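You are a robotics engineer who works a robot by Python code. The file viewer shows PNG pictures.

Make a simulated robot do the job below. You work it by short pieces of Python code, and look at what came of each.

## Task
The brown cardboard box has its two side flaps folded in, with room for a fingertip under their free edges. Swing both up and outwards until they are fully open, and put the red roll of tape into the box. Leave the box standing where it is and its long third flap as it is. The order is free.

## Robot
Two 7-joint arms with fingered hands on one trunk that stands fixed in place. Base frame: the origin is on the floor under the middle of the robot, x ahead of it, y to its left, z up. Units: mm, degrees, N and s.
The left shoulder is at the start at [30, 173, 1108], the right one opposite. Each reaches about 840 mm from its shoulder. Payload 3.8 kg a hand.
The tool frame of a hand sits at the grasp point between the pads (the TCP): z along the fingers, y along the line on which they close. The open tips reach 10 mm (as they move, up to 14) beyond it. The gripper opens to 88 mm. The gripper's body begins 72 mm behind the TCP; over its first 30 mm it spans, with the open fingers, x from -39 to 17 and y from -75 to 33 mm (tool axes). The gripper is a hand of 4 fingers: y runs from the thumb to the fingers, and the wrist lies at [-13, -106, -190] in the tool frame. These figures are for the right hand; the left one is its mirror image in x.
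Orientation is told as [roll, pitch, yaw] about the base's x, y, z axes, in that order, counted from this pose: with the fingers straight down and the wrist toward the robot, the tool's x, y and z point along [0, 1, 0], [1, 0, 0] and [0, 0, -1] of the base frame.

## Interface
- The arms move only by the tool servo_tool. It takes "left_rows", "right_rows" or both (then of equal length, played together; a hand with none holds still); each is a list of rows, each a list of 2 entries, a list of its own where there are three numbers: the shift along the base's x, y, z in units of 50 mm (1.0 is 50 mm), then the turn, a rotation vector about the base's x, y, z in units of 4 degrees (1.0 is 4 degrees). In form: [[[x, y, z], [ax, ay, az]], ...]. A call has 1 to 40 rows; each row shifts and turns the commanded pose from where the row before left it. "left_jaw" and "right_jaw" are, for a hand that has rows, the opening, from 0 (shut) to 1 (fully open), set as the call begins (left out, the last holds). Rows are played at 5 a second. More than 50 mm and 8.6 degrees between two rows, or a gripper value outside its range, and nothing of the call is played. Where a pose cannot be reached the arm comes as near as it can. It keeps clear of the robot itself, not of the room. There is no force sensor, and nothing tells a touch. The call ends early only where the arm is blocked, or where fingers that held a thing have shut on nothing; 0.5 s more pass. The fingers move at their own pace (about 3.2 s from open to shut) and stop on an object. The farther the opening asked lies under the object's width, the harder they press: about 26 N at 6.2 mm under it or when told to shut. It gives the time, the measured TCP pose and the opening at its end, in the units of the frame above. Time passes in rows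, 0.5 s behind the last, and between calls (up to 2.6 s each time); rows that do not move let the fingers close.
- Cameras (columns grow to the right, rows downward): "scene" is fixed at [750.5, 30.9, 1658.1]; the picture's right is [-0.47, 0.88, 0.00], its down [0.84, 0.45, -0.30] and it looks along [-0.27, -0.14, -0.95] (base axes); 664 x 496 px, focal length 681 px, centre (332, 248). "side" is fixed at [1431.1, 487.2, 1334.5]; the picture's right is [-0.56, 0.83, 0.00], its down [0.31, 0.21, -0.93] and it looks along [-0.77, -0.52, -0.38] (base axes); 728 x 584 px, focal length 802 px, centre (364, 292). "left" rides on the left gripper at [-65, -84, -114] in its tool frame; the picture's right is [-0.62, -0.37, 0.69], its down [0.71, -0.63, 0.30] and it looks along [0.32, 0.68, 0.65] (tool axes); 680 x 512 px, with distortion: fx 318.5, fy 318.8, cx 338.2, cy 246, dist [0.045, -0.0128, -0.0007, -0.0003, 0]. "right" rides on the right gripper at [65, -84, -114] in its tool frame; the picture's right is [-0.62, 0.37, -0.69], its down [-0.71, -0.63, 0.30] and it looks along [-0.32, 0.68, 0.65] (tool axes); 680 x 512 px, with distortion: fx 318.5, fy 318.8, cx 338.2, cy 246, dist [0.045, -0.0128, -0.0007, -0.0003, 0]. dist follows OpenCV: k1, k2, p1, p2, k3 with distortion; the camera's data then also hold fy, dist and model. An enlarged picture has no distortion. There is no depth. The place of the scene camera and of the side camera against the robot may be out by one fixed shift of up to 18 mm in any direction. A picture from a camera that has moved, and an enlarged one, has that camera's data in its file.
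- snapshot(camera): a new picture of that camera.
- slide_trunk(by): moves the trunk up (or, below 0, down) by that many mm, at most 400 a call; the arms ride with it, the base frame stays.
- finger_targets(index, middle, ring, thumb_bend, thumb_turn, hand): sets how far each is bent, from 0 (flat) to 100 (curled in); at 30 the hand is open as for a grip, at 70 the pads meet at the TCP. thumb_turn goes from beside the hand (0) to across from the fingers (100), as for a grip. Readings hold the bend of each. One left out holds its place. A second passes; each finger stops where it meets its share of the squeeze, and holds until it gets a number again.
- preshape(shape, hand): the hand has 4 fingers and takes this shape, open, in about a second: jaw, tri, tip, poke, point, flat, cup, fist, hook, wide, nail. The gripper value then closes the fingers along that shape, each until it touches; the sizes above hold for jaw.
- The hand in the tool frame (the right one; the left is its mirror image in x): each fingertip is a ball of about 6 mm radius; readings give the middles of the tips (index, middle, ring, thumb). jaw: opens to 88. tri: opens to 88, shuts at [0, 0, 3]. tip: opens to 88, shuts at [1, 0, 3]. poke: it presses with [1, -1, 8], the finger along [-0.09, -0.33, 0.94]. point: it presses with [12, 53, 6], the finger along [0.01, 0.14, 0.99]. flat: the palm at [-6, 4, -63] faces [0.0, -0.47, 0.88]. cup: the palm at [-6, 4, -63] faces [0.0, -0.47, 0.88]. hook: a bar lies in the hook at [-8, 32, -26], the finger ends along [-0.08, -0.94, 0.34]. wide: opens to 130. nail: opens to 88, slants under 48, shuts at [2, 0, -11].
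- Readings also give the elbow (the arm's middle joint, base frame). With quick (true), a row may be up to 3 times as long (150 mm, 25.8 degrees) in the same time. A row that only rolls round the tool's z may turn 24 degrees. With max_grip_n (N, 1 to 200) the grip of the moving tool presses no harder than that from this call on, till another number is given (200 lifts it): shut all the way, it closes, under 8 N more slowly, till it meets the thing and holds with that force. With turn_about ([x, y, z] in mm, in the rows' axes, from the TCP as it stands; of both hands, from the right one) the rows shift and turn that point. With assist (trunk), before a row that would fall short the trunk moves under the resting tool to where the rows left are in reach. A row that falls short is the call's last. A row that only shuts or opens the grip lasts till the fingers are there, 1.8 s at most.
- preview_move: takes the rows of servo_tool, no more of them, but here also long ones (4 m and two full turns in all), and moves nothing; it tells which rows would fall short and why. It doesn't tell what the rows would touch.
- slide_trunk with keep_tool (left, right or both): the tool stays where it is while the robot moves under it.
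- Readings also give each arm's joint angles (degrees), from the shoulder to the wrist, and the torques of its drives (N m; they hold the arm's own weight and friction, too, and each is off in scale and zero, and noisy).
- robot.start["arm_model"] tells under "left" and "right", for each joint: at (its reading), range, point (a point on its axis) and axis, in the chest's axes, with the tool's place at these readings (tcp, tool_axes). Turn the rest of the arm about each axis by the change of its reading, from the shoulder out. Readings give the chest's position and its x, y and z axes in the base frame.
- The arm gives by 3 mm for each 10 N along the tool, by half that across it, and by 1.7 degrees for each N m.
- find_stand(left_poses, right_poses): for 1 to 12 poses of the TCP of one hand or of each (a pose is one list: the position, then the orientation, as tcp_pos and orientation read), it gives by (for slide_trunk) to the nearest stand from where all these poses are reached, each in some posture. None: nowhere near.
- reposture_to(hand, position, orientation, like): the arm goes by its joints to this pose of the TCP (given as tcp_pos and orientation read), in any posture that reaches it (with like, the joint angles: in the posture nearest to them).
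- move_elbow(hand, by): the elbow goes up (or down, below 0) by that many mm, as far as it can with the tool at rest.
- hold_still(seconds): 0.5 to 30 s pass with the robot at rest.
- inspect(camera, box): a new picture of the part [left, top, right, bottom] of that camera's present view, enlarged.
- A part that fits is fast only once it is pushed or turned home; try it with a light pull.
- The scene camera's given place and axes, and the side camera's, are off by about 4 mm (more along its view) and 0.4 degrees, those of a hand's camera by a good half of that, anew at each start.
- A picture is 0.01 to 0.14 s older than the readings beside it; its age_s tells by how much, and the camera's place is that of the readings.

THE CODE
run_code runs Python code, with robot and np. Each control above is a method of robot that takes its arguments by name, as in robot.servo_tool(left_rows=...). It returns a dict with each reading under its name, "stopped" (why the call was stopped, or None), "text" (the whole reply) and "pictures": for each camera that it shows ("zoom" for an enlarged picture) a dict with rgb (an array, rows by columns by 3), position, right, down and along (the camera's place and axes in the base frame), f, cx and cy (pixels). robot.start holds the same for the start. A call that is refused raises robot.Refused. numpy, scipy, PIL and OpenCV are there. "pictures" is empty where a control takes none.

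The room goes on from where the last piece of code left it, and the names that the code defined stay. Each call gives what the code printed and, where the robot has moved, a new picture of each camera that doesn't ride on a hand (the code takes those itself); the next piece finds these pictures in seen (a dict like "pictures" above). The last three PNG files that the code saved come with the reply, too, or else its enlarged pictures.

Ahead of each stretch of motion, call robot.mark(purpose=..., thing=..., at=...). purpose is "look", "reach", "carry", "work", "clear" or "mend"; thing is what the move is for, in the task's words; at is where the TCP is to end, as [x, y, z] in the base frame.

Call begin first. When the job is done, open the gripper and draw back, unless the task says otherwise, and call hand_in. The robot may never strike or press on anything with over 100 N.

Request:
begin()

```text
The code runs in /workdir/runs/start0.
clock: 0.0
left_tcp_pos: [586.7, 105.7, 1011.3]
left_orientation: [0.0, 0.0, 0.1]
left_grip_width: 87.7
left_shape: jaw
left_bend: [30.0, 30.0, 30.0, 30.0, 97.0]
left_fingertips: [[-4.9, 48.5, 2.1], [9.3, 50.2, 2.9], [23.1, 49.8, 0.4], [-1.1, -50.3, 1.0]]
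left_joint angles: [-27.5, 37.2, -23.4, 97.3, -36.3, 16.6, 38.2]
left_joint torques: [-4.96, -11.27, -0.23, -4.42, 0.02, -0.46, 0.03]
left_elbow: [231.6, 171.2, 1365.2]
right_tcp_pos: [542.5, -290.7, 995.3]
right_orientation: [0.0, 0.0, 0.0]
right_grip_width: 87.6
right_shape: jaw
right_bend: [30.0, 30.0, 30.0, 30.0, 97.0]
right_fingertips: [[5.3, 49.7, 3.1], [-8.9, 50.3, 3.0], [-23.0, 49.5, -0.3], [0.3, -50.2, 1.5]]
right_joint angles: [8.4, 24.3, -6.3, 105.2, -26.4, 11.0, 4.2]
right_joint torques: [-3.72, -12.13, -0.12, -3.88, 0.16, -0.62, -0.13]
right_elbow: [192.8, -295.5, 1359.1]
trunk travel left (down, up): [-115.0, 475.0]
chest position: [1.0, -0.0, 1107.5]
chest axes: [[1.0, 0.0004, -0.0003], [-0.0004, 1.0, 0.0001], [0.0003, -0.0001, 1.0]]
at 0 s; pictures: scene, side
```

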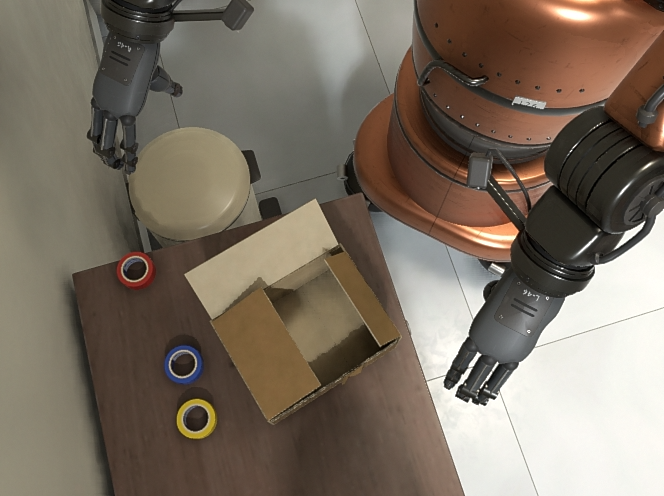

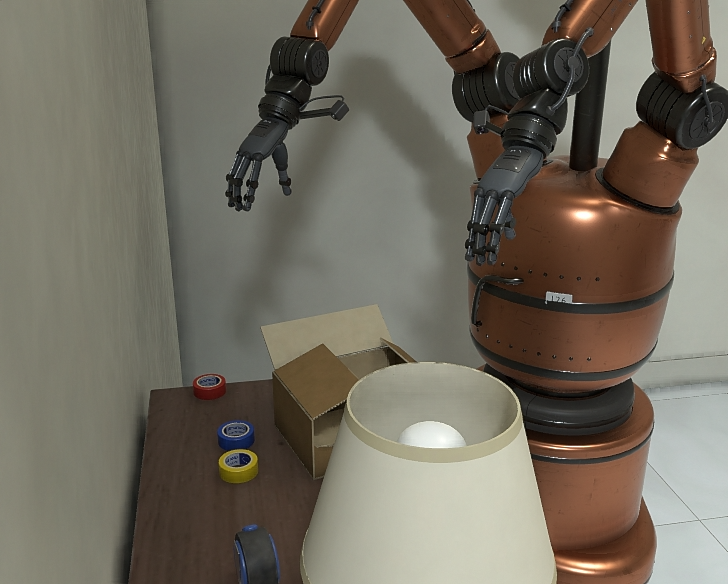

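```python
import json
from PIL import Image
print(robot.start.keys())
print(robot.start['arm_model'])
for k,v in robot.start['pictures'].items():
    print(k,{a:b for a,b in v.items() if a!='rgb'})
def save(p,name): Image.fromarray(np.asarray(p['rgb']).astype(np.uint8)).save(name)
z1=robot.inspect(camera='scene',box=[170,185,420,440])
z2=robot.inspect(camera='side',box=[240,290,440,490])
for z in (z1,z2):
    print(z['pictures'].keys(), {a:b for a,b in z['pictures']['zoom'].items() if a!='rgb'}, z['pictures']['zoom']['rgb'].shape)
```

```text
dict_keys(['stopped', 'text', 'clock', 'left_tcp_pos', 'left_orientation', 'left_grip_width', 'left_shape', 'left_bend', 'left_fingertips', 'left_joint angles', 'left_joint torques', 'left_elbow', 'right_tcp_pos', 'right_orientation', 'right_grip_width', 'right_shape', 'right_bend', 'right_fingertips', 'right_joint angles', 'right_joint torques', 'right_elbow', 'trunk travel left (down, up)', 'chest position', 'chest axes', 'pictures', 'arm_model'])
{'left': {'at': [-27.52, 37.21, -23.38, 97.31, -36.3, 16.65, 38.21], 'range': [[-129.0, 129.0], [-84.0, 118.0], [-147.0, 147.0], [2.0, 147.0], [-164.0, 164.0], [-115.0, 115.0], [-172.0, 172.0]], 'point': [[29.7, 119.3, -148.3], [29.7, 173.5, 0.3], [81.5, 174.6, 81.9], [232.0, 170.7, 253.7], [326.7, 153.4, 221.2], [479.9, 117.6, 93.9], [522.1, 117.6, 38.0]], 'axis': [[-0.0003, 0.343, 0.9394], [0.4621, 0.8331, -0.304], [-0.536, -0.0107, -0.8441], [0.1438, 0.9842, -0.1038], [-0.7569, 0.1769, 0.6291], [0.4933, 0.7861, 0.3724], [-0.6024, -0.0002, 0.7982]], 'slides': [False, False, False, False, False, False, False], 'tcp': [585.9, 105.0, -95.9], 'tool_axes': [[-0.0005, 1.0, -0.0002], [1.0, 0.0005, 0.0007], [0.0007, -0.0002, -1.0]]}, 'right': {'at': [8.38, 24.3, -6.27, 105.22, -26.4, 10.98, 4.24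], 'range': [[-129.0, 129.0], [-84.0, 118.0], [-147.0, 147.0], [2.0, 147.0], [-164.0, 164.0], [-115.0, 115.0], [-172.0, 172.0]], 'point': [[29.7, -119.2, -148.3], [29.7, -173.4, 0.3], [69.0, -209.0, 81.1], [192.1, -295.3, 253.2], [285.0, -307.4, 213.7], [435.3, -304.4, 78.2], [477.4, -304.4, 22.3]], 'axis': [[0.0003, 0.3428, -0.9394], [0.1457, 0.9294, 0.3392], [0.4069, -0.3688, 0.8357], [0.2433, 0.9256, 0.29], [0.7428, 0.0145, -0.6694], [-0.0594, 0.9972, -0.0444], [0.6021, 0.0004, -0.7984]], 'slides': [False, False, False, False, False, False, False], 'tcp': [541.3, -291.8, -111.5], 'tool_axes': [[-0.0005, 1.0, 0.0001], [1.0, 0.0005, 0.0004], [0.0004, 0.0001, -1.0]]}}
scene {'position': array([ 750.5,   30.9, 1658.1]), 'right': array([-0.4716,  0.8818,  0.    ]), 'down': array([ 0.8409,  0.4498, -0.3009]), 'along': array([-0.2653, -0.1419, -0.9537]), 'f': 681.4, 'cx': 332.0, 'cy': 248.0, 'age_s': 0.096}
right {'position': array([ 458.4, -227. , 1109.3]), 'right': array([ 0.367 , -0.6212,  0.6924]), 'down': array([-0.6306, -0.7133, -0.3058]), 'along': array([ 0.6839, -0.3243, -0.6536]), 'f': 318.5, 'cx': 338.2, 'cy': 246.0, 'fy': 318.8, 'dist': array([ 0.045 , -0.0128, -0.0007, -0.0003,  0.    ]), 'model': 'radial', 'age_s': 0.103}
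left {'position': array([ 502.1,   41. , 1125.9]), 'right': array([-0.3681, -0.6199, -0.693 ]), 'down': array([-0.6304,  0.7143, -0.3041]), 'along': array([ 0.6835,  0.325 , -0.6536]), 'f': 318.5, 'cx': 338.2, 'cy': 246.0, 'fy': 318.8, 'dist': array([ 0.045 , -0.0128, -0.0007, -0.0003,  0.    ]), 'model': 'radial', 'age_s': 0.111}
side {'position': array([1431.1,  487.2, 1334.5]), 'right': array([-0.5613,  0.8276,  0.    ]), 'down': array([ 0.3134,  0.2125, -0.9255]), 'along': array([-0.766 , -0.5195, -0.3787]), 'f': 802.3, 'cx': 364.0, 'cy': 292.0, 'age_s': 0.112}
dict_keys(['zoom']) {'position': array([ 750.5,   30.9, 1658.1]), 'right': array([-0.4716,  0.8818,  0.    ]), 'down': array([ 0.8409,  0.4498, -0.3009]), 'along': array([-0.2653, -0.1419, -0.9537]), 'f': 1325.3, 'cx': 404.0, 'cy': 122.5, 'age_s': 0.096} (496, 664, 3)
dict_keys(['zoom']) {'position': array([1431.1,  487.2, 1334.5]), 'right': array([-0.5613,  0.8276,  0.    ]), 'down': array([ 0.3134,  0.2125, -0.9255]), 'along': array([-0.766 , -0.5195, -0.3787]), 'f': 2342.6, 'cx': 434.1, 'cy': 5.8, 'age_s': 0.112} (584, 728, 3)
at 0 s; pictures: 002_zoom.png, 003_zoom.png
```

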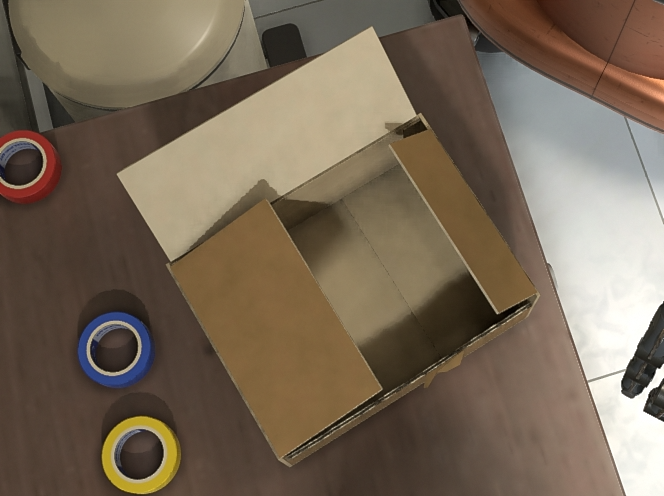

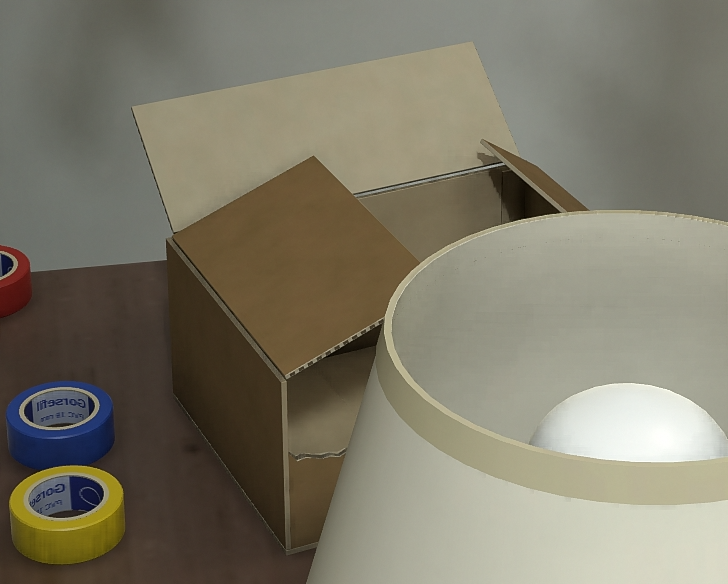

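```python
L0=robot.snapshot(camera='left')['pictures']['left']; R0=robot.snapshot(camera='right')['pictures']['right']
save(L0,'l0.png'); save(R0,'r0.png')
z3=robot.inspect(camera='scene',box=[260,310,410,430])['pictures']['zoom']; save(z3,'z3.png')
```

```text
at 0 s; pictures: l0.png, r0.png, z3.png
```

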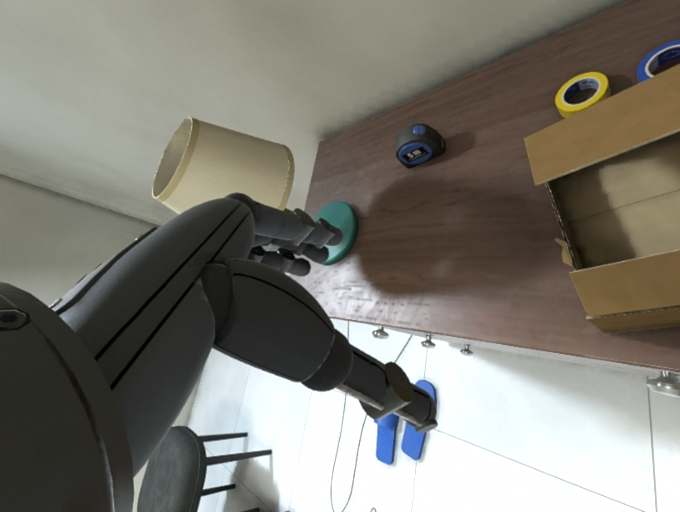

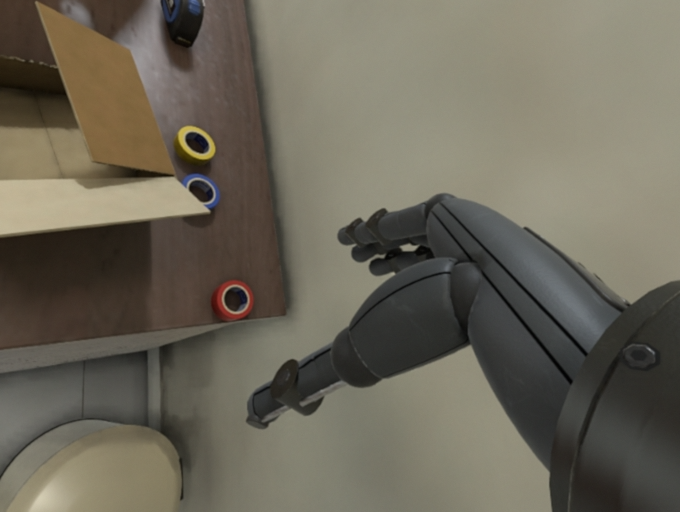

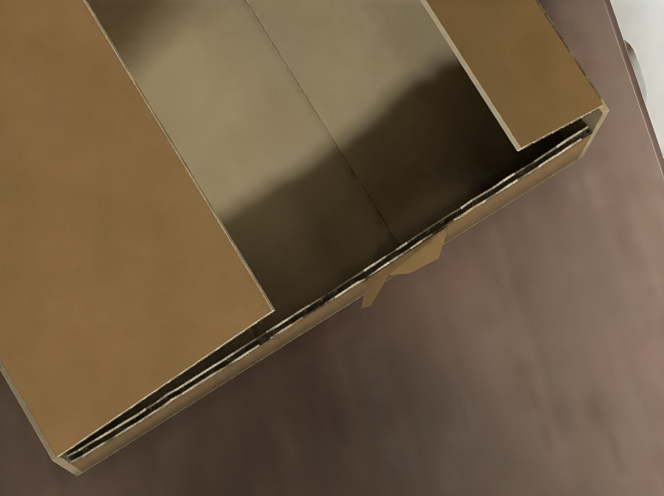

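```python
import cv2
from scipy.spatial.transform import Rotation as Rot
from scipy.optimize import least_squares
np.set_printoptions(precision=1,suppress=True,linewidth=160)
def ray(p,uv):
    u,v=uv
    if p.get('dist') is not None:
        K=np.array([[p['f'],0,p['cx']],[0,p.get('fy',p['f']),p['cy']],[0,0,1.]])
        x,y=cv2.undistortPoints(np.array([[[u,v]]],float),K,np.array(p['dist'],float))[0,0]
    else:
        x,y=(u-p['cx'])/p['f'],(v-p['cy'])/p.get('fy',p['f'])
    d=np.array(p['along'])+x*np.array(p['right'])+y*np.array(p['down'])
    return np.array(p['position'],float),d/np.linalg.norm(d)
def proj(p,X):
    X=np.atleast_2d(np.array(X,float))-np.array(p['position'])
    c=np.stack([X@np.array(p['right']),X@np.array(p['down']),X@np.array(p['along'])],1)
    K=np.array([[p['f'],0,p['cx']],[0,p.get('fy',p['f']),p['cy']],[0,0,1.]])
    d=np.array(p['dist'],float) if p.get('dist') is not None else np.zeros(5)
    return cv2.projectPoints(c,np.zeros(3),np.zeros(3),K,d)[0][:,0]
def tri(obs):
    A=np.zeros((3,3));b=np.zeros(3);rs=[]
    for p,uv in obs:
        o,d=ray(p,uv);M=np.eye(3)-np.outer(d,d);A+=M;b+=M@o;rs.append((o,M))
    X=np.linalg.solve(A,b)
    return X,[round(float(np.linalg.norm(M@(X-o))),1) for o,M in rs]
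def onz(p,uv,z):
    o,d=ray(p,uv);return o+d*(z-o[2])/d[2]
Z1=z1['pictures']['zoom'];Z2=z2['pictures']['zoom']
pts={'long far':[(Z1,(117.5,174.5)),(Z2,(132,107))],
'long near':[(Z1,(373,27)),(Z2,(473,42))],
'far flap free -y':[(Z1,(268,200)),(Z2,(314,156))],
'far hinge -y':[(Z1,(168,265)),(Z2,(170,236))],
'far hinge +y':[(Z1,(280,460)),(Z2,(285,380))],
'near flap free -y':[(Z1,(391,144)),(Z2,(482,140))],
}
for k,o in pts.items(): print(k,*tri(o))
a=robot.inspect(camera='right',box=[0,0,300,340])['pictures']['zoom']; save(a,'a.png'); ZR=a
a=robot.inspect(camera='left',box=[480,40,680,350])['pictures']['zoom']; save(a,'b.png'); ZL=a
print({a:b for a,b in ZR.items() if a!='rgb'})
```

```text
long far [ 640.2 -232.3  847.3] [1.4, 1.4]
long near [ 475.6 -137.6  846.7] [1.4, 1.4]
far flap free -y [ 607.2 -143.9  831. ] [0.9, 0.9]
far hinge -y [ 670.6 -185.1  802.5] [1.8, 1.8]
far hinge +y [743.6 -59.  801.7] [1.7, 1.7]
near flap free -y [535.1 -92.7 824.8] [1.1, 1.1]
{'position': array([ 458.4, -227. , 1109.3]), 'right': array([ 0.4, -0.6,  0.7]), 'down': array([-0.6, -0.7, -0.3]), 'along': array([ 0.7, -0.3, -0.7]), 'f': 489.9, 'cx': 534.1, 'cy': 369.3, 'age_s': 0.103}
at 0 s; pictures: a.png, b.png
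```

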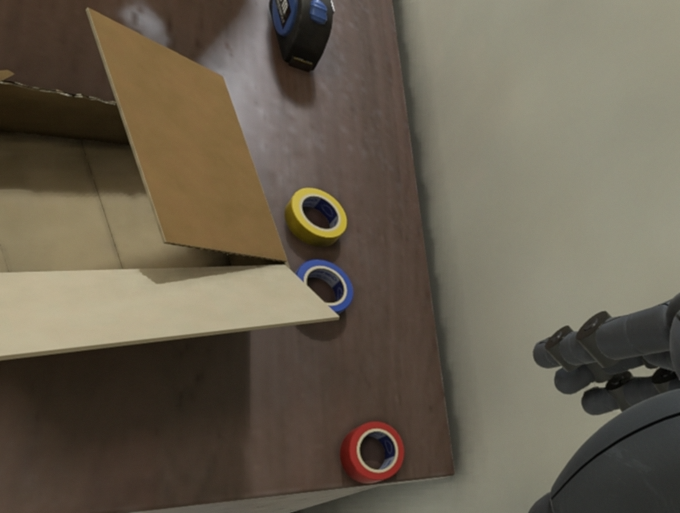

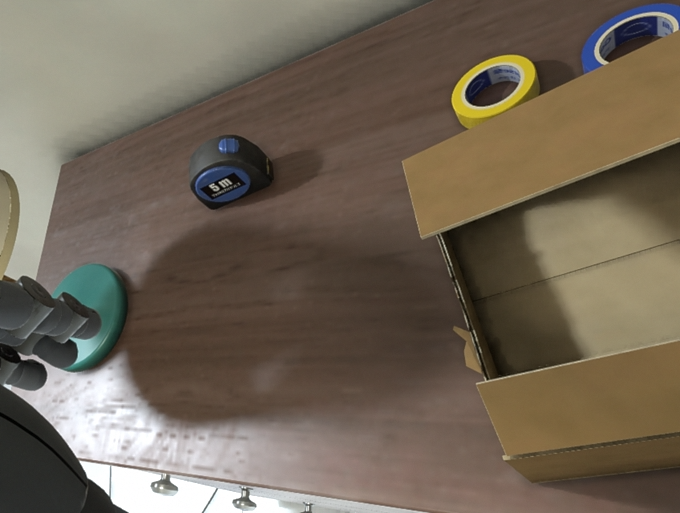

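```python
print('far flap free +y (L,R)',*tri([(ZL,(421,238)),(ZR,(87,8))]))
print('far hinge +y (L,R)',*tri([(ZL,(403,161)),(ZR,(222,75))]))
print('yellow top (L,R)',*tri([(ZL,(493,86)),(ZR,(319,211))]))
print('yellow top (S,S)',*tri([(Z1,(139,454)),(Z2,(66,497))]))
print('blue top (S,S)',*tri([(Z1,(114,349)),(Z2,(60,408))]))
print('far flap free +y (scene,L,R)',*tri([(Z1,(382,389)),(ZL,(421,238)),(ZR,(87,8))]))
a=robot.inspect(camera='scene',box=[70,60,200,185])['pictures']['zoom']; save(a,'a.png'); ZA=a
a=robot.inspect(camera='scene',box=[420,320,540,420])['pictures']['zoom']; save(a,'b.png'); ZB=a
a=robot.inspect(camera='side',box=[210,130,320,225])['pictures']['zoom']; save(a,'c.png'); ZC=a
R0m=np.array([[0,1,0],[1,0,0],[0,0,-1.]]).T
def Rm(o): return Rot.from_euler('xyz',o,degrees=True).as_matrix()@R0m
def ori(R): return Rot.from_matrix(R@R0m.T).as_euler('xyz',degrees=True)
def tips(s,h): return np.array(s[h+'_tcp_pos'])+np.array(s[h+'_fingertips'])@Rm(s[h+'_orientation']).T
S=robot.start
print(tips(S,'right'),proj(ZA,tips(S,'right')),proj(ZC,tips(S,'right')),proj(ZB,tips(S,'left')))
```

```text
far flap free +y (L,R) [679.3 -16.3 818.2] [2.2, 2.2]
far hinge +y (L,R) [742.9 -53.9 793.2] [2.3, 2.3]
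yellow top (L,R) [ 783.3 -146.2  721.9] [2.2, 2.2]
yellow top (S,S) [ 785.1 -153.5  729.4] [1.6, 1.6]
blue top (S,S) [ 732.4 -205.7  730.6] [1.8, 1.8]
far flap free +y (scene,L,R) [677.4 -19.3 821.1] [4.3, 4.4, 1.8]
[[ 592.2 -285.4  992.2]
 [ 592.8 -299.6  992.3]
 [ 592.  -313.7  995.6]
 [ 492.3 -290.4  993.8]] [[348.7 465.1]
 [302.8 443.7]
 [256.6 413.3]
 [529.5 161. ]] [[264.4 532.4]
 [218.  522.9]
 [175.7 499.4]
 [513.4 428.2]] [[ 211.4  328.8]
 [ 275.2  373.2]
 [ 345.7  405.3]
 [ 442.  -112.9]]
at 0 s; pictures: a.png, b.png, c.png
```

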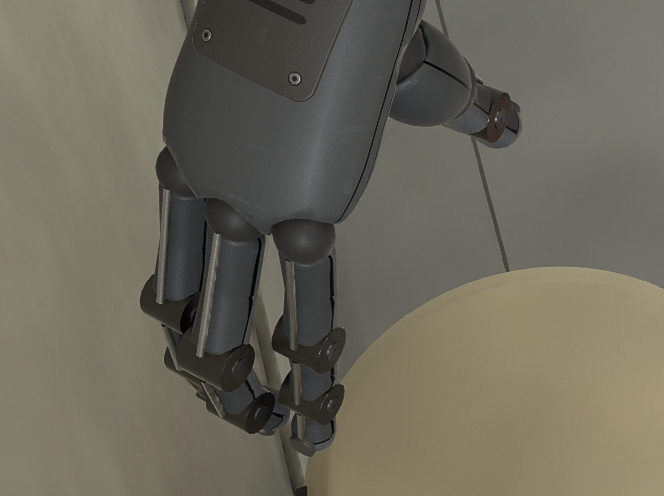

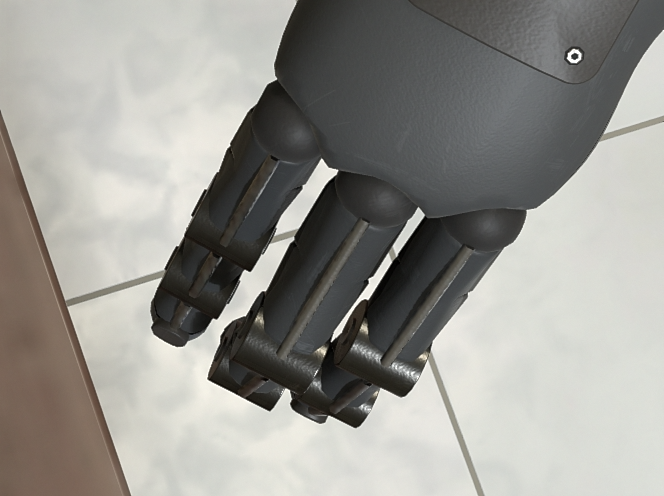

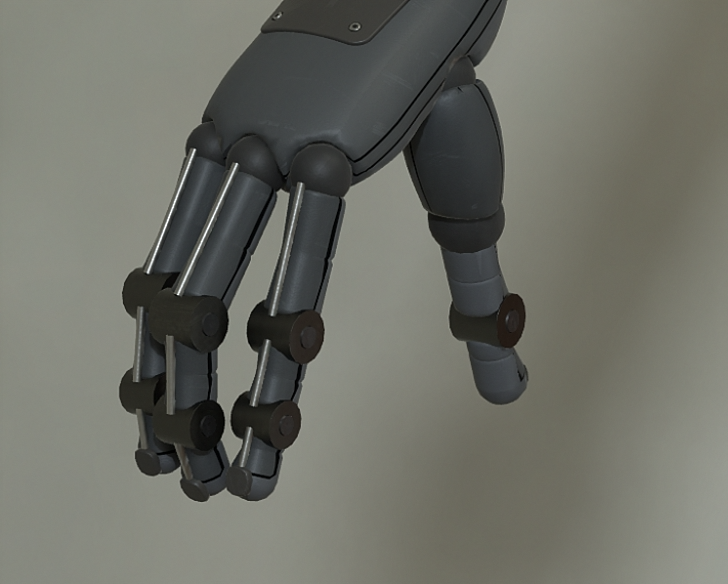

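```python
tr=tips(S,'right');tl=tips(S,'left')
X,e=tri([(ZA,(313,432)),(ZC,(254,477))]);print(X,e,tr[0]-X)
X,e=tri([(ZA,(498,126)),(ZC,(499,381))]);print(X,e,tr[3]-X)
print(onz(ZB,(180,315),tl[0][2]+7),tl[0])
a=robot.inspect(camera='scene',box=[60,225,200,330])['pictures']['zoom']; save(a,'a.png'); ZD=a
a=robot.inspect(camera='side',box=[140,345,270,450])['pictures']['zoom']; save(a,'b.png'); ZE=a
a=robot.inspect(camera='right',box=[180,255,300,345])['pictures']['zoom']; save(a,'c.png'); ZF=a
```

```text
[ 590.8 -291.3 1004.8] [1.7, 1.7] [  1.4   5.9 -12.6]
[ 490.9 -297.3 1004.9] [1.2, 1.2] [  1.4   6.9 -11.1]
[ 636.9   93.9 1016.2] [ 635.2  100.9 1009.2]
at 0 s; pictures: a.png, b.png, c.png
```

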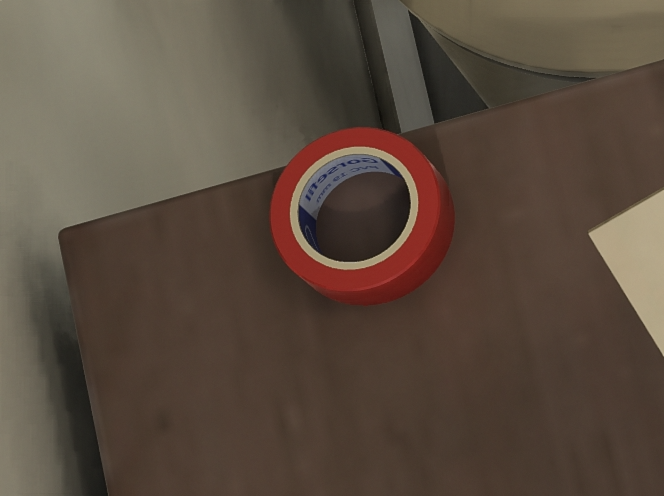

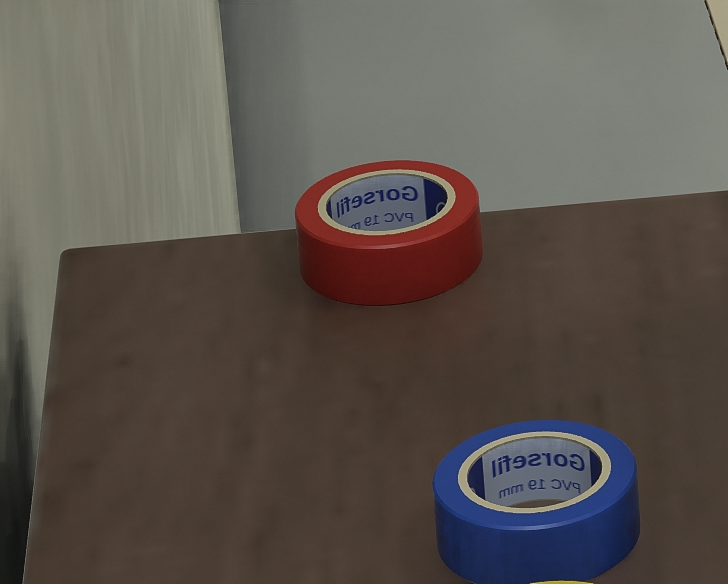

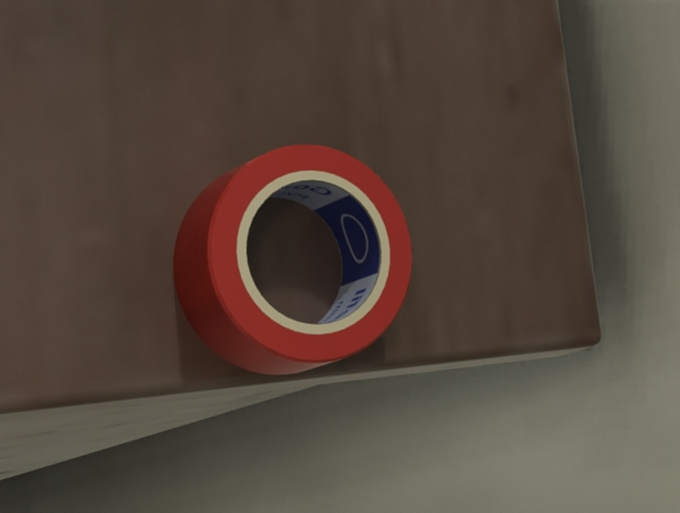

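```python
obs={
'longfar':[('S',Z1,(117.5,174.5)),('D',Z2,(132,107)),('R',ZR,(338,317))],
'longnear':[('S',Z1,(373,27)),('D',Z2,(473,42))],
'ffree-':[('S',Z1,(268,200)),('D',Z2,(314,156)),('R',ZR,(166,241))],
'fhinge-':[('S',Z1,(171,264)),('D',Z2,(173,235)),('R',ZR,(286,261))],
'fhinge+':[('S',Z1,(281,458)),('D',Z2,(286,375)),('L',ZL,(403,161)),('R',ZR,(222,75))],
'nfree-':[('S',Z1,(391,144)),('D',Z2,(482,140))],
'ffree+':[('S',Z1,(382,389)),('L',ZL,(421,237)),('R',ZR,(88,8))],
'nfree+':[('S',Z1,(499,313)),('L',ZL,(476,384))],
'nhinge+':[('S',Z1,(536,293)),('L',ZL,(506,455))],
'yellow':[('S',Z1,(139,454)),('D',Z2,(66,497)),('L',ZL,(493,86)),('R',ZR,(319,211))],
'blue':[('S',Z1,(114,349)),('D',ZE,(534,473))],
'red':[('S',ZD,(354,208)),('D',ZE,(387,203)),('R',ZF,(313,253))],
'tcorner':[('S',ZD,(58,230)),('D',ZE,(61,251)),('R',ZF,(602,345))],
}
known=[(tr[0],[('S',ZA,(313,432)),('D',ZC,(254,477))]),(tr[3],[('S',ZA,(498,126)),('D',ZC,(499,381))]),(tl[0],[('S',ZB,(180,315))])]
cams='SDLR'
def adj(p,c,x):
    i=cams.index(c);t=x[3+6*i:6+6*i]+(x[:3] if c in 'SD' else 0);r=Rot.from_rotvec(np.radians(x[6+6*i:9+6*i]))
    q=dict(p);q['position']=np.array(p['position'])+t
    for k in('right','down','along'):q[k]=r.apply(np.array(p[k]))
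    return q
names=list(obs)
def res(x):
    r=list(x[:3]/12)
    for i,c in enumerate(cams):
        s=1 if c in 'SD' else .6
        r+=list(x[3+6*i:6+6*i]/(3*s))+list(x[6+6*i:9+6*i]/(.3*s))
    for j,n in enumerate(names):
        X=x[27+3*j:30+3*j]
        for c,p,uv in obs[n]:
            o,d=ray(adj(p,c,x),uv);r+=list(np.cross(X-o,d)/.8)
    for X,ob in known:
        for c,p,uv in ob:
            o,d=ray(adj(p,c,x),uv);r+=list(np.cross(X-o,d)/1.2)
    return np.array(r)
x0=np.concatenate([np.zeros(27)]+[tri([(p,uv) for c,p,uv in obs[n]])[0] for n in names])
sol=least_squares(res,x0);XB=sol.x
print(sol.cost,XB[:3]);print(np.round(XB[3:27].reshape(4,6),2).tolist())
P={n:XB[27+3*j:30+3*j] for j,n in enumerate(names)}
for n in P:print(n,P[n])
cS=lambda p:adj(p,'S',XB); cD=lambda p:adj(p,'D',XB)
zt=P['tcorner'][2]
P['nhinge-']=onz(cS(Z1),(430,128),P['nhinge+'][2]);print(P['nhinge-'])
for uv in[(166,264),(279,460),(539,294),(421,113)]:print('corner',onz(cS(Z1),uv,791))
print('bottom',onz(cD(Z2),(287,553),zt),onz(cD(Z2),(174,395),zt))
sc=cS(S['pictures']['scene'])
for uv in[(73,274),(362,193),(465,495),(115,495)]:print('table',onz(sc,uv,zt))
for uv in[(270,215),(441,200),(360,127),(350,291)]:print('red r',np.linalg.norm(onz(cS(ZD),uv,P['red'][2])-P['red']))
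```

```text
9.612705146042945 [ -0.5   4.5 -10.8]
[[-0.28, 0.11, -0.98, 0.23, 0.0, 0.12], [0.25, 0.17, 0.3, 0.16, 0.03, 0.09], [0.94, 0.28, 0.09, 0.03, -0.09, 0.1], [-2.23, 1.02, 0.35, -0.09, 0.11, 0.1]]
longfar [ 640.5 -225.9  835.1]
longnear [ 476.3 -131.3  835.5]
ffree- [ 607.4 -138.   819. ]
fhinge- [ 670.5 -176.3  792.3]
fhinge+ [742.7 -52.3 792.5]
nfree- [535.6 -86.2 813.8]
ffree+ [678.2 -15.5 819.1]
nfree+ [601.2  26.7 816.1]
nhinge+ [574.2  42.1 793.3]
yellow [ 785.5 -145.6  718.6]
blue [ 733.1 -198.6  718.5]
red [ 651.1 -329.9  717.7]
tcorner [ 697.6 -413.9  697.1]
[507.9 -71.2 793.3]
corner [ 671.4 -179.9  791. ]
corner [744.3 -52.8 791. ]
corner [573.4  43.8 791. ]
corner [500.7 -81.8 791. ]
bottom [739.7 -56.4 697.1] [ 666.2 -184.3  697.1]
table [ 697.6 -412.3  697.1]
table [ 388.7 -103.7  697.1]
table [702.3 211.9 697.1]
table [ 919.4 -192.1  697.1]
red r 25.47307564860255
red r 25.444994892010115
red r 25.14840412119543
red r 25.784368287599342
at 0 s; pictures: none, as the robot has not moved
```

```python
C=np.array([622.5,-67.7,0]);yaw=-29.8
U=np.array([np.cos(np.radians(yaw)),np.sin(np.radians(yaw)),0]);V=np.array([-U[1],U[0],0]);Z=np.array([0,0,1.])
B=np.stack([U,V,Z],1)
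tob=lambda X:(np.array(X)-C)@B
frb=lambda b:C+np.array(b,float)@B.T
for n in P:print(n,tob(P[n]))
Rr=Rm(S['right_orientation']);pr=np.array(S['right_tcp_pos'])
for n,a,c in[('iMCP',(304,240),(320,172)),('iPIP',(310,340),(285,330)),('iDIP',(312,397),(266,420)),('itip',(313,432),(254,477)),('mMCP',(233,213),(252,163)),('mPIP',(215,358),(187,321)),('mDIP',(243,405),(190,421)),('rMCP',(185,170),(212,145)),('tIP',(485,110),(487,320)),('tMCP',(450,92),(467,225))]:
    X,e=tri([(cS(ZA),a),(cD(ZC),c)]);print(n,(X-pr)@Rr,e)
a=robot.inspect(camera='scene',box=[300,230,420,360])['pictures']['zoom']; save(a,'a.png'); ZG=a
a=robot.inspect(camera='side',box=[335,300,445,390])['pictures']['zoom']; save(a,'b.png'); ZH=a
a=robot.inspect(camera='left',box=[530,160,680,350])['pictures']['zoom']; save(a,'c.png'); ZI=a
def onplane(p,uv,n,X0):
    o,d=ray(p,uv);return o+d*((X0-o)@n)/(d@n)
print('torn wall',tob(onplane(cD(Z2),(300,455),V,frb([0,73,0]))))
print('lamp top',tri([(S['pictures']['side'],(434,412)),(L0,(174,158))]))
```

```text
longfar [  94.2 -128.3  835.1]
longnear [ -95.3 -127.8  835.5]
ffree- [ 21.8 -68.5 819. ]
fhinge- [ 95.7 -70.4 792.3]
fhinge+ [ 96.7  73.1 792.5]
nfree- [-66.2 -59.2 813.8]
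ffree+ [ 22.3  73.  819.1]
nfree+ [-65.3  71.3 816.1]
nhinge+ [-96.5  71.2 793.3]
yellow [180.1  13.4 718.6]
blue [161.  -58.7 718.5]
red [ 155.1 -213.3  717.7]
tcorner [ 237.2 -263.1  697.1]
nhinge- [-97.7 -60.  793.3]
iMCP [  9.7  24.9 -66.7] [0.1, 0.1]
iPIP [  6.9  36.5 -30.6] [0.0, 0.0]
iDIP [  6.   44.1 -10.3] [0.2, 0.2]
itip [ 5.5 49.1  2.6] [0.4, 0.4]
mMCP [ -9.4  27.  -66.7] [0.1, 0.1]
mPIP [ -9.4  52.7 -33.9] [0.2, 0.2]
mDIP [ -8.6  54.5 -10.1] [0.1, 0.1]
rMCP [-25.3  23.4 -68.3] [0.1, 0.1]
tIP [  1.5 -45.9 -14.6] [1.1, 1.1]
tMCP [  4.6 -35.5 -41.3] [0.9, 0.9]
torn wall [ 90.8  73.  750.2]
lamp top (array([ 974.2,  241.5, 1027.1]), [1.3, 1.3])
at 0 s; pictures: a.png, b.png, c.png
```

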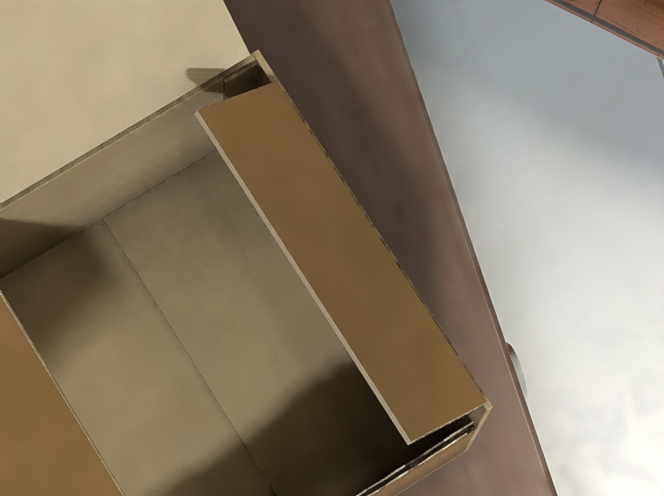

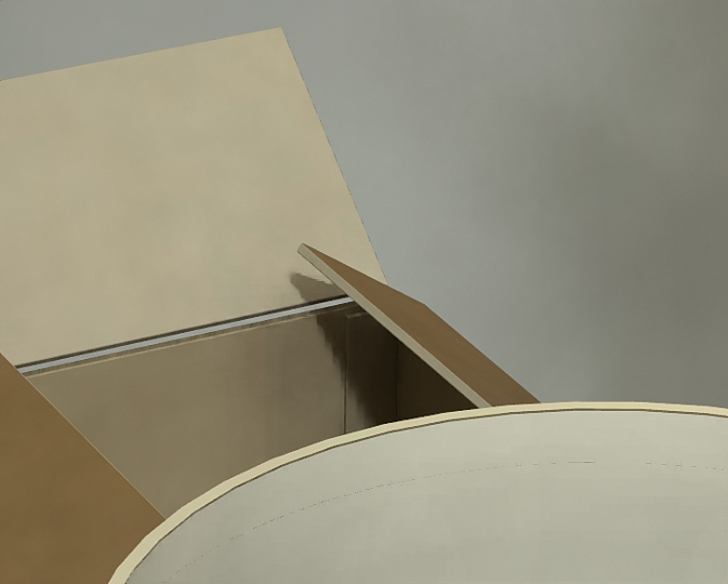

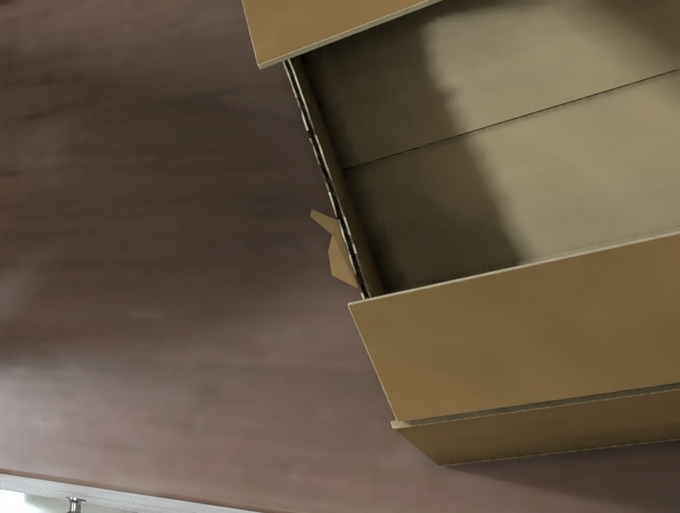

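```python
robot.mark(purpose='reach',thing='far side flap of the cardboard box',at=[570,-55,797])
S=robot.preshape(shape='flat',hand='right')
print(S['text'])
a=robot.inspect(camera='side',box=[190,90,350,225])['pictures']['zoom']; save(a,'a.png')
a=robot.snapshot(camera='right')['pictures']['right']; save(a,'b.png')
```

```text
clock: 0.9
left_tcp_pos: [586.8, 105.5, 1011.3]
left_orientation: [0.0, 0.0, 0.0]
left_grip_width: 87.7
left_shape: jaw
left_bend: [30.0, 30.0, 30.0, 30.0, 97.0]
left_fingertips: [[-4.9, 48.5, 2.1], [9.3, 50.2, 2.9], [23.1, 49.8, 0.4], [-1.1, -50.3, 1.0]]
left_joint angles: [-27.5, 37.2, -23.4, 97.3, -36.3, 16.6, 38.2]
left_joint torques: [-5.07, -11.22, -0.22, -4.92, 0.04, -0.49, 0.09]
left_elbow: [231.6, 171.2, 1365.2]
right_tcp_pos: [542.4, -290.9, 995.3]
right_orientation: [0.0, 0.0, 0.0]
right_grip_width: 0.1
right_shape: flat
right_bend: [2.0, 0.0, 2.0, 35.0, 15.0]
right_fingertips: [[8.7, 77.5, -16.2], [-8.9, 87.4, -15.4], [-27.4, 80.3, -17.0], [40.6, 42.4, -37.0]]
right_joint angles: [8.4, 24.3, -6.3, 105.2, -26.4, 11.0, 4.2]
right_joint torques: [-3.74, -12.35, -0.26, -3.87, 0.14, -0.73, -0.15]
right_elbow: [192.8, -295.5, 1359.1]
trunk travel left (down, up): [-115.0, 475.0]
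chest position: [1.0, -0.0, 1107.5]
chest axes: [[1.0, 0.0, -0.0003], [0.0, 1.0, 0.0001], [0.0003, -0.0001, 1.0]]
at 1 s; pictures: scene, side, a.png, b.png
```

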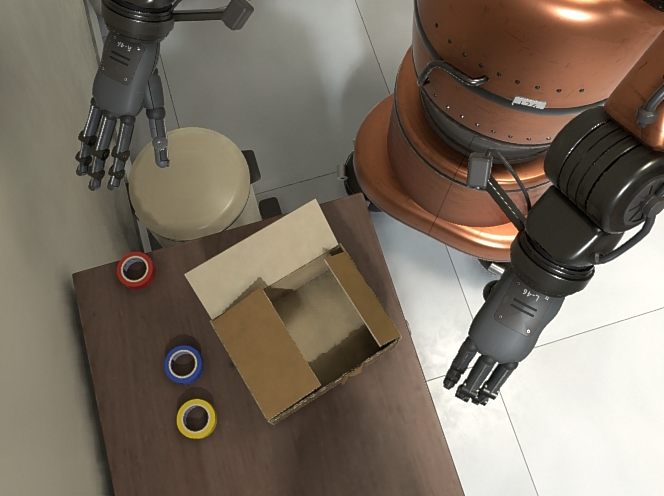

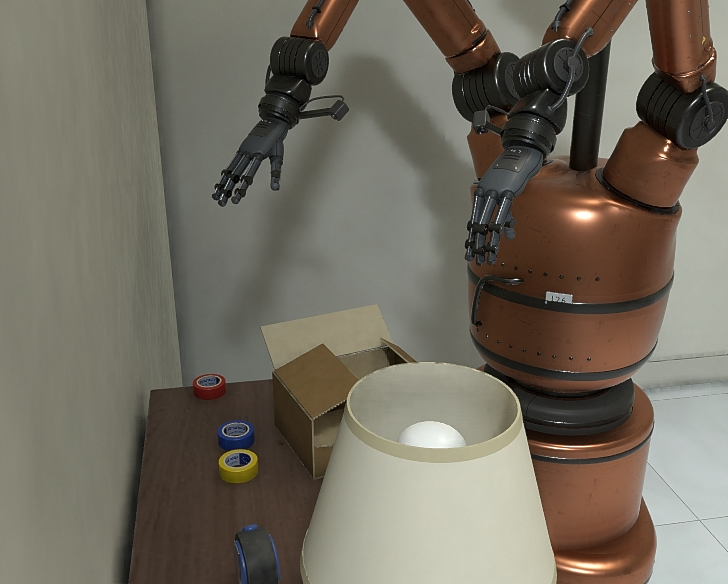

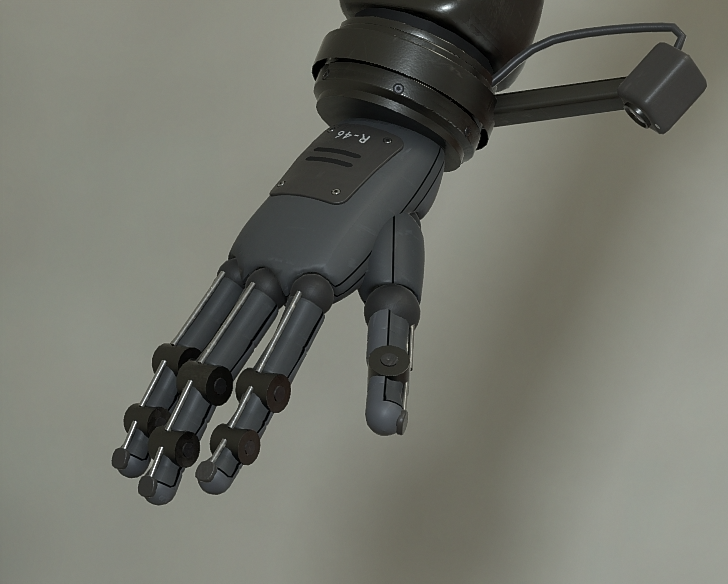

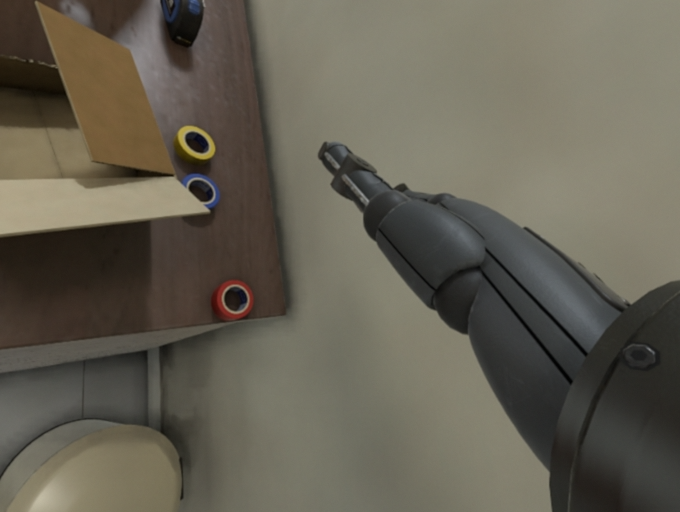

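```python
from scipy.interpolate import PchipInterpolator
def pose(s,h): return np.array(s[h+'_tcp_pos'],float),Rm(s[h+'_orientation'])
def rows_from(p0,R0_,poses):
    rows=[];p,R=p0,R0_
    for q,Q in poses:
        rows.append([((q-p)/50).tolist(),(np.degrees(Rot.from_matrix(Q@R.T).as_rotvec())/4).tolist()]);p,R=q,Q
    return rows
def at(pt,o,off): 
    R=Rm(o);return np.array(pt,float)-R@np.array(off,float),R
def spline(keys,off=(0,0,0)):
    # keys: (row index, point, orientation); first key is the present pose
    t=[k[0] for k in keys];Y=np.array([np.r_[k[1],k[2]] for k in keys],float)
    f=PchipInterpolator([t[0]-1]+t+[t[-1]+1],np.vstack([Y[0],Y,Y[-1]]))
    return [at(f(i)[:3],f(i)[3:],off) for i in range(t[0]+1,t[-1]+1)]
def here(s,h,off=(0,0,0)):
    p,R=pose(s,h);return (0,p+R@np.array(off,float),np.array(s[h+'_orientation'],float))
def chk(rows): print(len(rows),'rows; steps',np.array([np.linalg.norm(r[0])*50 for r in rows]),'max deg',max(np.linalg.norm(r[1])*4 for r in rows))
MT=np.array([-8.9,87.4,-15.4])
def farpt(th,r,v=-10,gap=7.5):
    t=np.radians(th);return frb([96.5-r*np.cos(t)-gap*np.sin(t),v,791.5+r*np.sin(t)-gap*np.cos(t)])
app=spline([here(S,'right',MT),(8,frb([4,-40,915]),[0,2,-17]),(12,frb([0,-10,845]),[0,3,-20]),(16,frb([5,-10,806]),[0,3,-20])],MT)
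sw=[at(frb([u,-10,z]),[0,3,-20],MT) for u,z in[(12,802),(20,801),(28,802),(34,807)]]+[at(farpt(th,64),[0,3+10*max(0,(th-60)/120),-20+10*max(0,(th-60)/120)],MT) for th in range(28,190,8)]
rows=rows_from(*pose(S,'right'),app+sw[:20]+sw[21::2]);chk(rows)
print(robot.preview_move(right_rows=rows)['text'])
for p,R in app:print(tob(p+R@MT),tob(p+R@np.array([65,-84,-114])))
```

```text
38 rows; steps [ 8.6 23.1 33.3 39.4 41.3 39.1 33.1 23.7 20.2 21.8 20.2 15.6 13.2 12.7  9.6  3.8  8.1  8.1  8.1  7.8  8.3  9.   9.   9.   9.   9.6  9.5  9.4  9.3  9.2  9.1
  8.9  8.8  8.7  8.6  8.5 16.6 16.2] max deg 2.957970286584193
every row is in reach
right fingertips at the last pose, as now bent (base frame): [[750.0, -138.0, 803.0], [756.0, -157.0, 800.0], [746.0, -174.0, 803.0], [727.0, -101.0, 831.0]]
[ 117.2 -192.  1008.2] [ -68.4 -211.  1107. ]
[ 105.2 -176.5 1001.2] [ -80.6 -190.  1100.4]
[  88.  -154.1  990.6] [ -97.8 -159.8 1090.6]
[  67.9 -127.8  977.4] [-117.5 -124.1 1078.2]
[  47.2 -100.4  962.3] [-137.2  -87.  1064.1]
[ 28.1 -74.7 946.3] [-154.9  -52.2 1049.1]
[ 13.  -53.6 930.2] [-168.5  -23.7 1033.9]
[  4. -40. 915.] [-176.1   -5.1 1019.5]
[  0.3 -30.5 898.2] [-178.6    7.9 1003.6]
[ -1.2 -20.9 879. ] [-178.8   20.5  985.4]
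[ -1.1 -13.5 860.3] [-177.7   30.2  967.4]
[ -0. -10. 845.] [-176.2   34.6  952.4]
[  1.5  -9.6 831.9] [-174.6   35.   939.3]
[  3.2  -9.6 819.2] [-173.    35.   926.7]
[  4.5  -9.9 809.7] [-171.7   34.7  917.2]
[  5. -10. 806.] [-171.2   34.6  913.4]
at 1 s; pictures: scene, side
```

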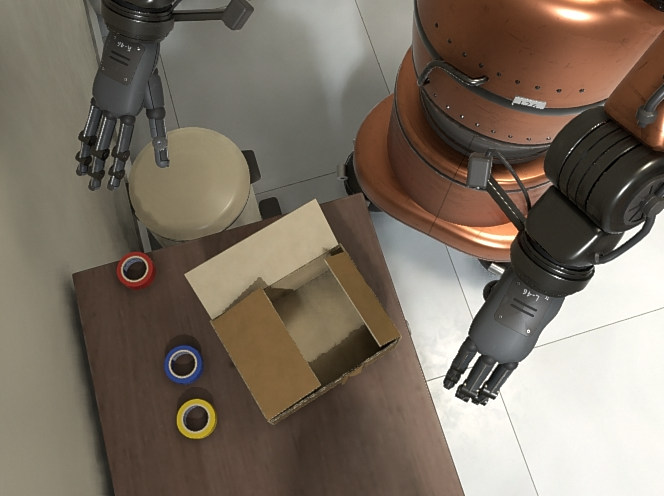

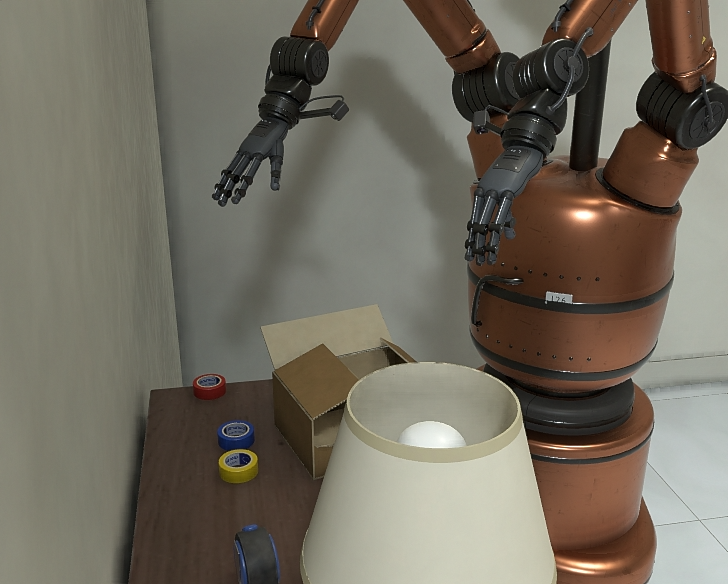

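```python
def go(right=None,left=None,**kw):
    global S
    a={}
    if right is not None:a['right_rows']=rows_from(*pose(S,'right'),right)
    if left is not None:a['left_rows']=rows_from(*pose(S,'left'),left)
    S=robot.servo_tool(**a,**kw)
    print('stopped',S['stopped'],'t',S['clock'])
    for h in('right','left'):
        if h+'_rows' in a: print(h,S[h+'_tcp_pos'],S[h+'_orientation'],S[h+'_grip_width'],'aim',(right if h=='right' else left)[-1][0],'\n tips(box)',tob(tips(S,h)).round(1).tolist(),'\n q',S[h+'_joint angles'],'tau',S[h+'_joint torques'],'bend',S[h+'_bend'])
def zoom(cam,box,name=None):
    a=robot.inspect(camera=cam,box=box)['pictures']['zoom']
    if name:save(a,name)
    return a
def snap(cam,name=None):
    a=robot.snapshot(camera=cam)['pictures'][cam]
    if name:save(a,name)
    return a
robot.mark(purpose='reach',thing='far side flap of the cardboard box',at=app[-1][0].round().tolist())
go(right=app)
A=zoom('scene',[170,185,420,440],'a.png');Bp=zoom('side',[240,290,440,490],'b.png');Cp=snap('right','c.png')
```

```text
stopped None t 4.5
right [541.0, -41.5, 795.3] [-0.3, 2.9, -20.0] 0.1 aim [542.1 -40.4 795.2] 
 tips(box) [[-5.7, 5.2, 809.9], [4.3, -11.8, 805.1], [2.5, -30.7, 810.8], [-41.3, 24.5, 832.1]] 
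 q [-47.6, 77.6, -45.2, 98.3, 1.4, -0.2, 51.7] tau [-4.28, -14.71, -5.35, -2.07, 0.23, -0.46, -0.06] bend [0.0, 0.0, 0.0, 70.0, 0.0]
at 4 s; pictures: scene, side, a.png, b.png, c.png
```

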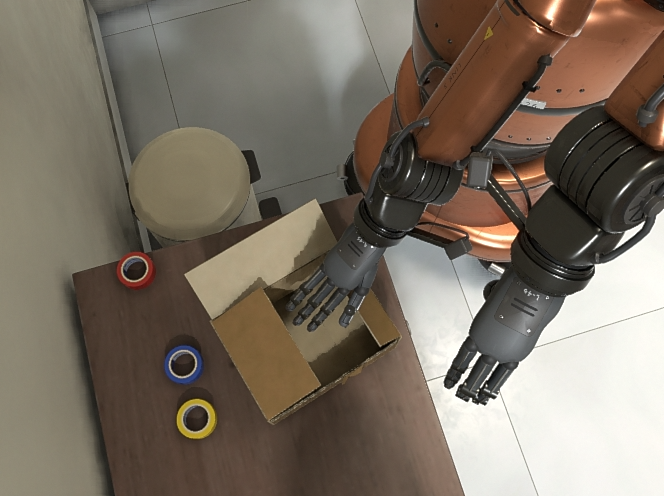

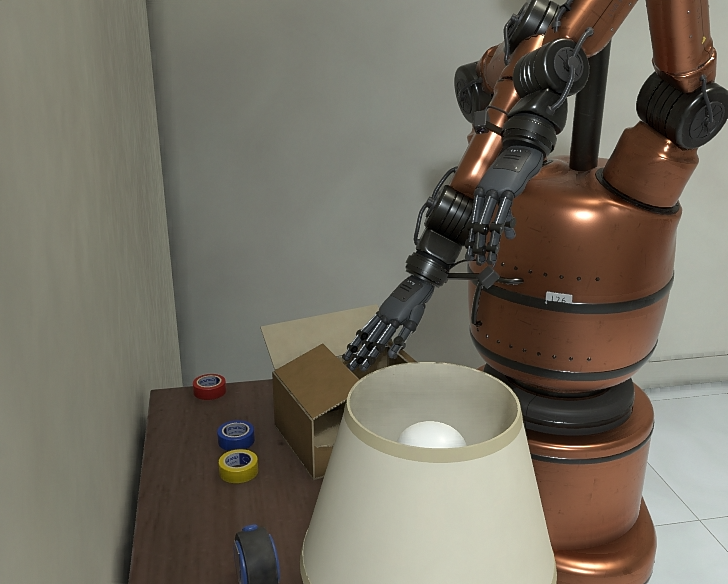

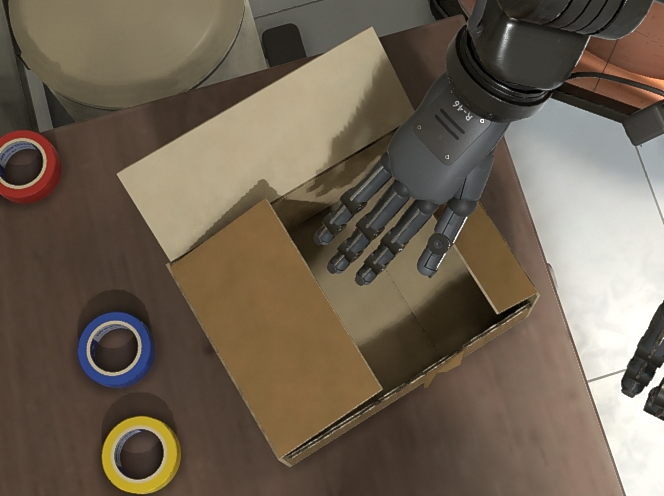

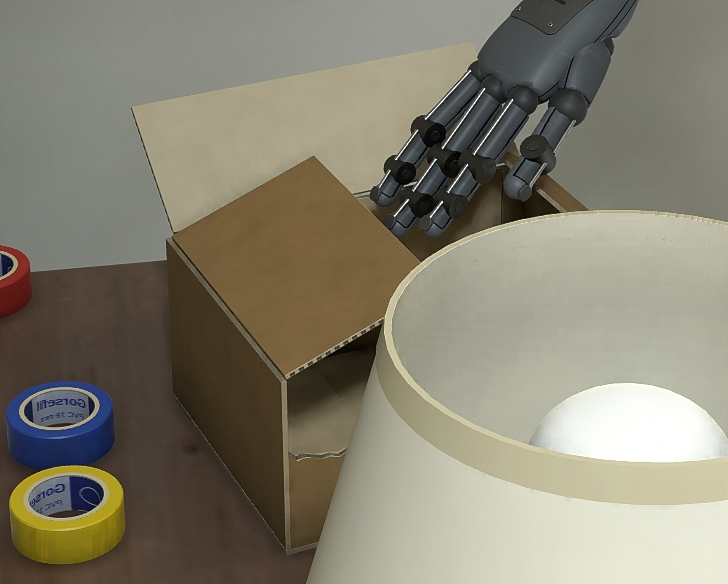

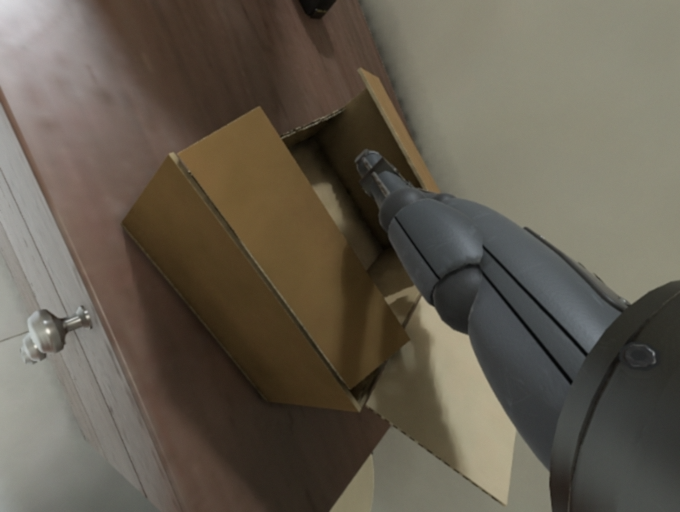

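```python
print('tip seen',tob(tri([(cS(A),(335,264)),(cD(Bp),(395,224))])[0]))
p1=[at(frb([u,-10,z]),[0,3,-20],MT) for u,z in[(10,802),(19,800),(28,801),(34,806)]]+[at(farpt(th,63),[0,3,-20],MT) for th in (27,34,42,50,58,65)]
robot.mark(purpose='work',thing='far side flap of the cardboard box',at=p1[-1][0].round().tolist())
go(right=p1)
A=zoom('scene',[170,185,420,440],'a.png');Bp=zoom('side',[240,290,440,490],'b.png');Cp=snap('left','c.png')
```

```text
tip seen [  5.  -11.9 804.8]
stopped None t 6.9
right [593.9, -69.4, 834.5] [0.2, 3.3, -20.0] 0.1 aim [592.5 -69.2 834.6] 
 tips(box) [[55.5, 7.5, 851.5], [64.3, -9.4, 841.7], [62.4, -28.7, 849.2], [18.8, 26.3, 871.2]] 
 q [-39.4, 71.8, -43.5, 89.1, -2.5, 7.7, 46.0] tau [-4.87, -15.97, -4.57, -3.3, 0.07, -0.43, -0.16] bend [0.0, 1.0, 0.0, 70.0, 0.0]
at 7 s; pictures: scene, side, a.png, b.png, c.png
```

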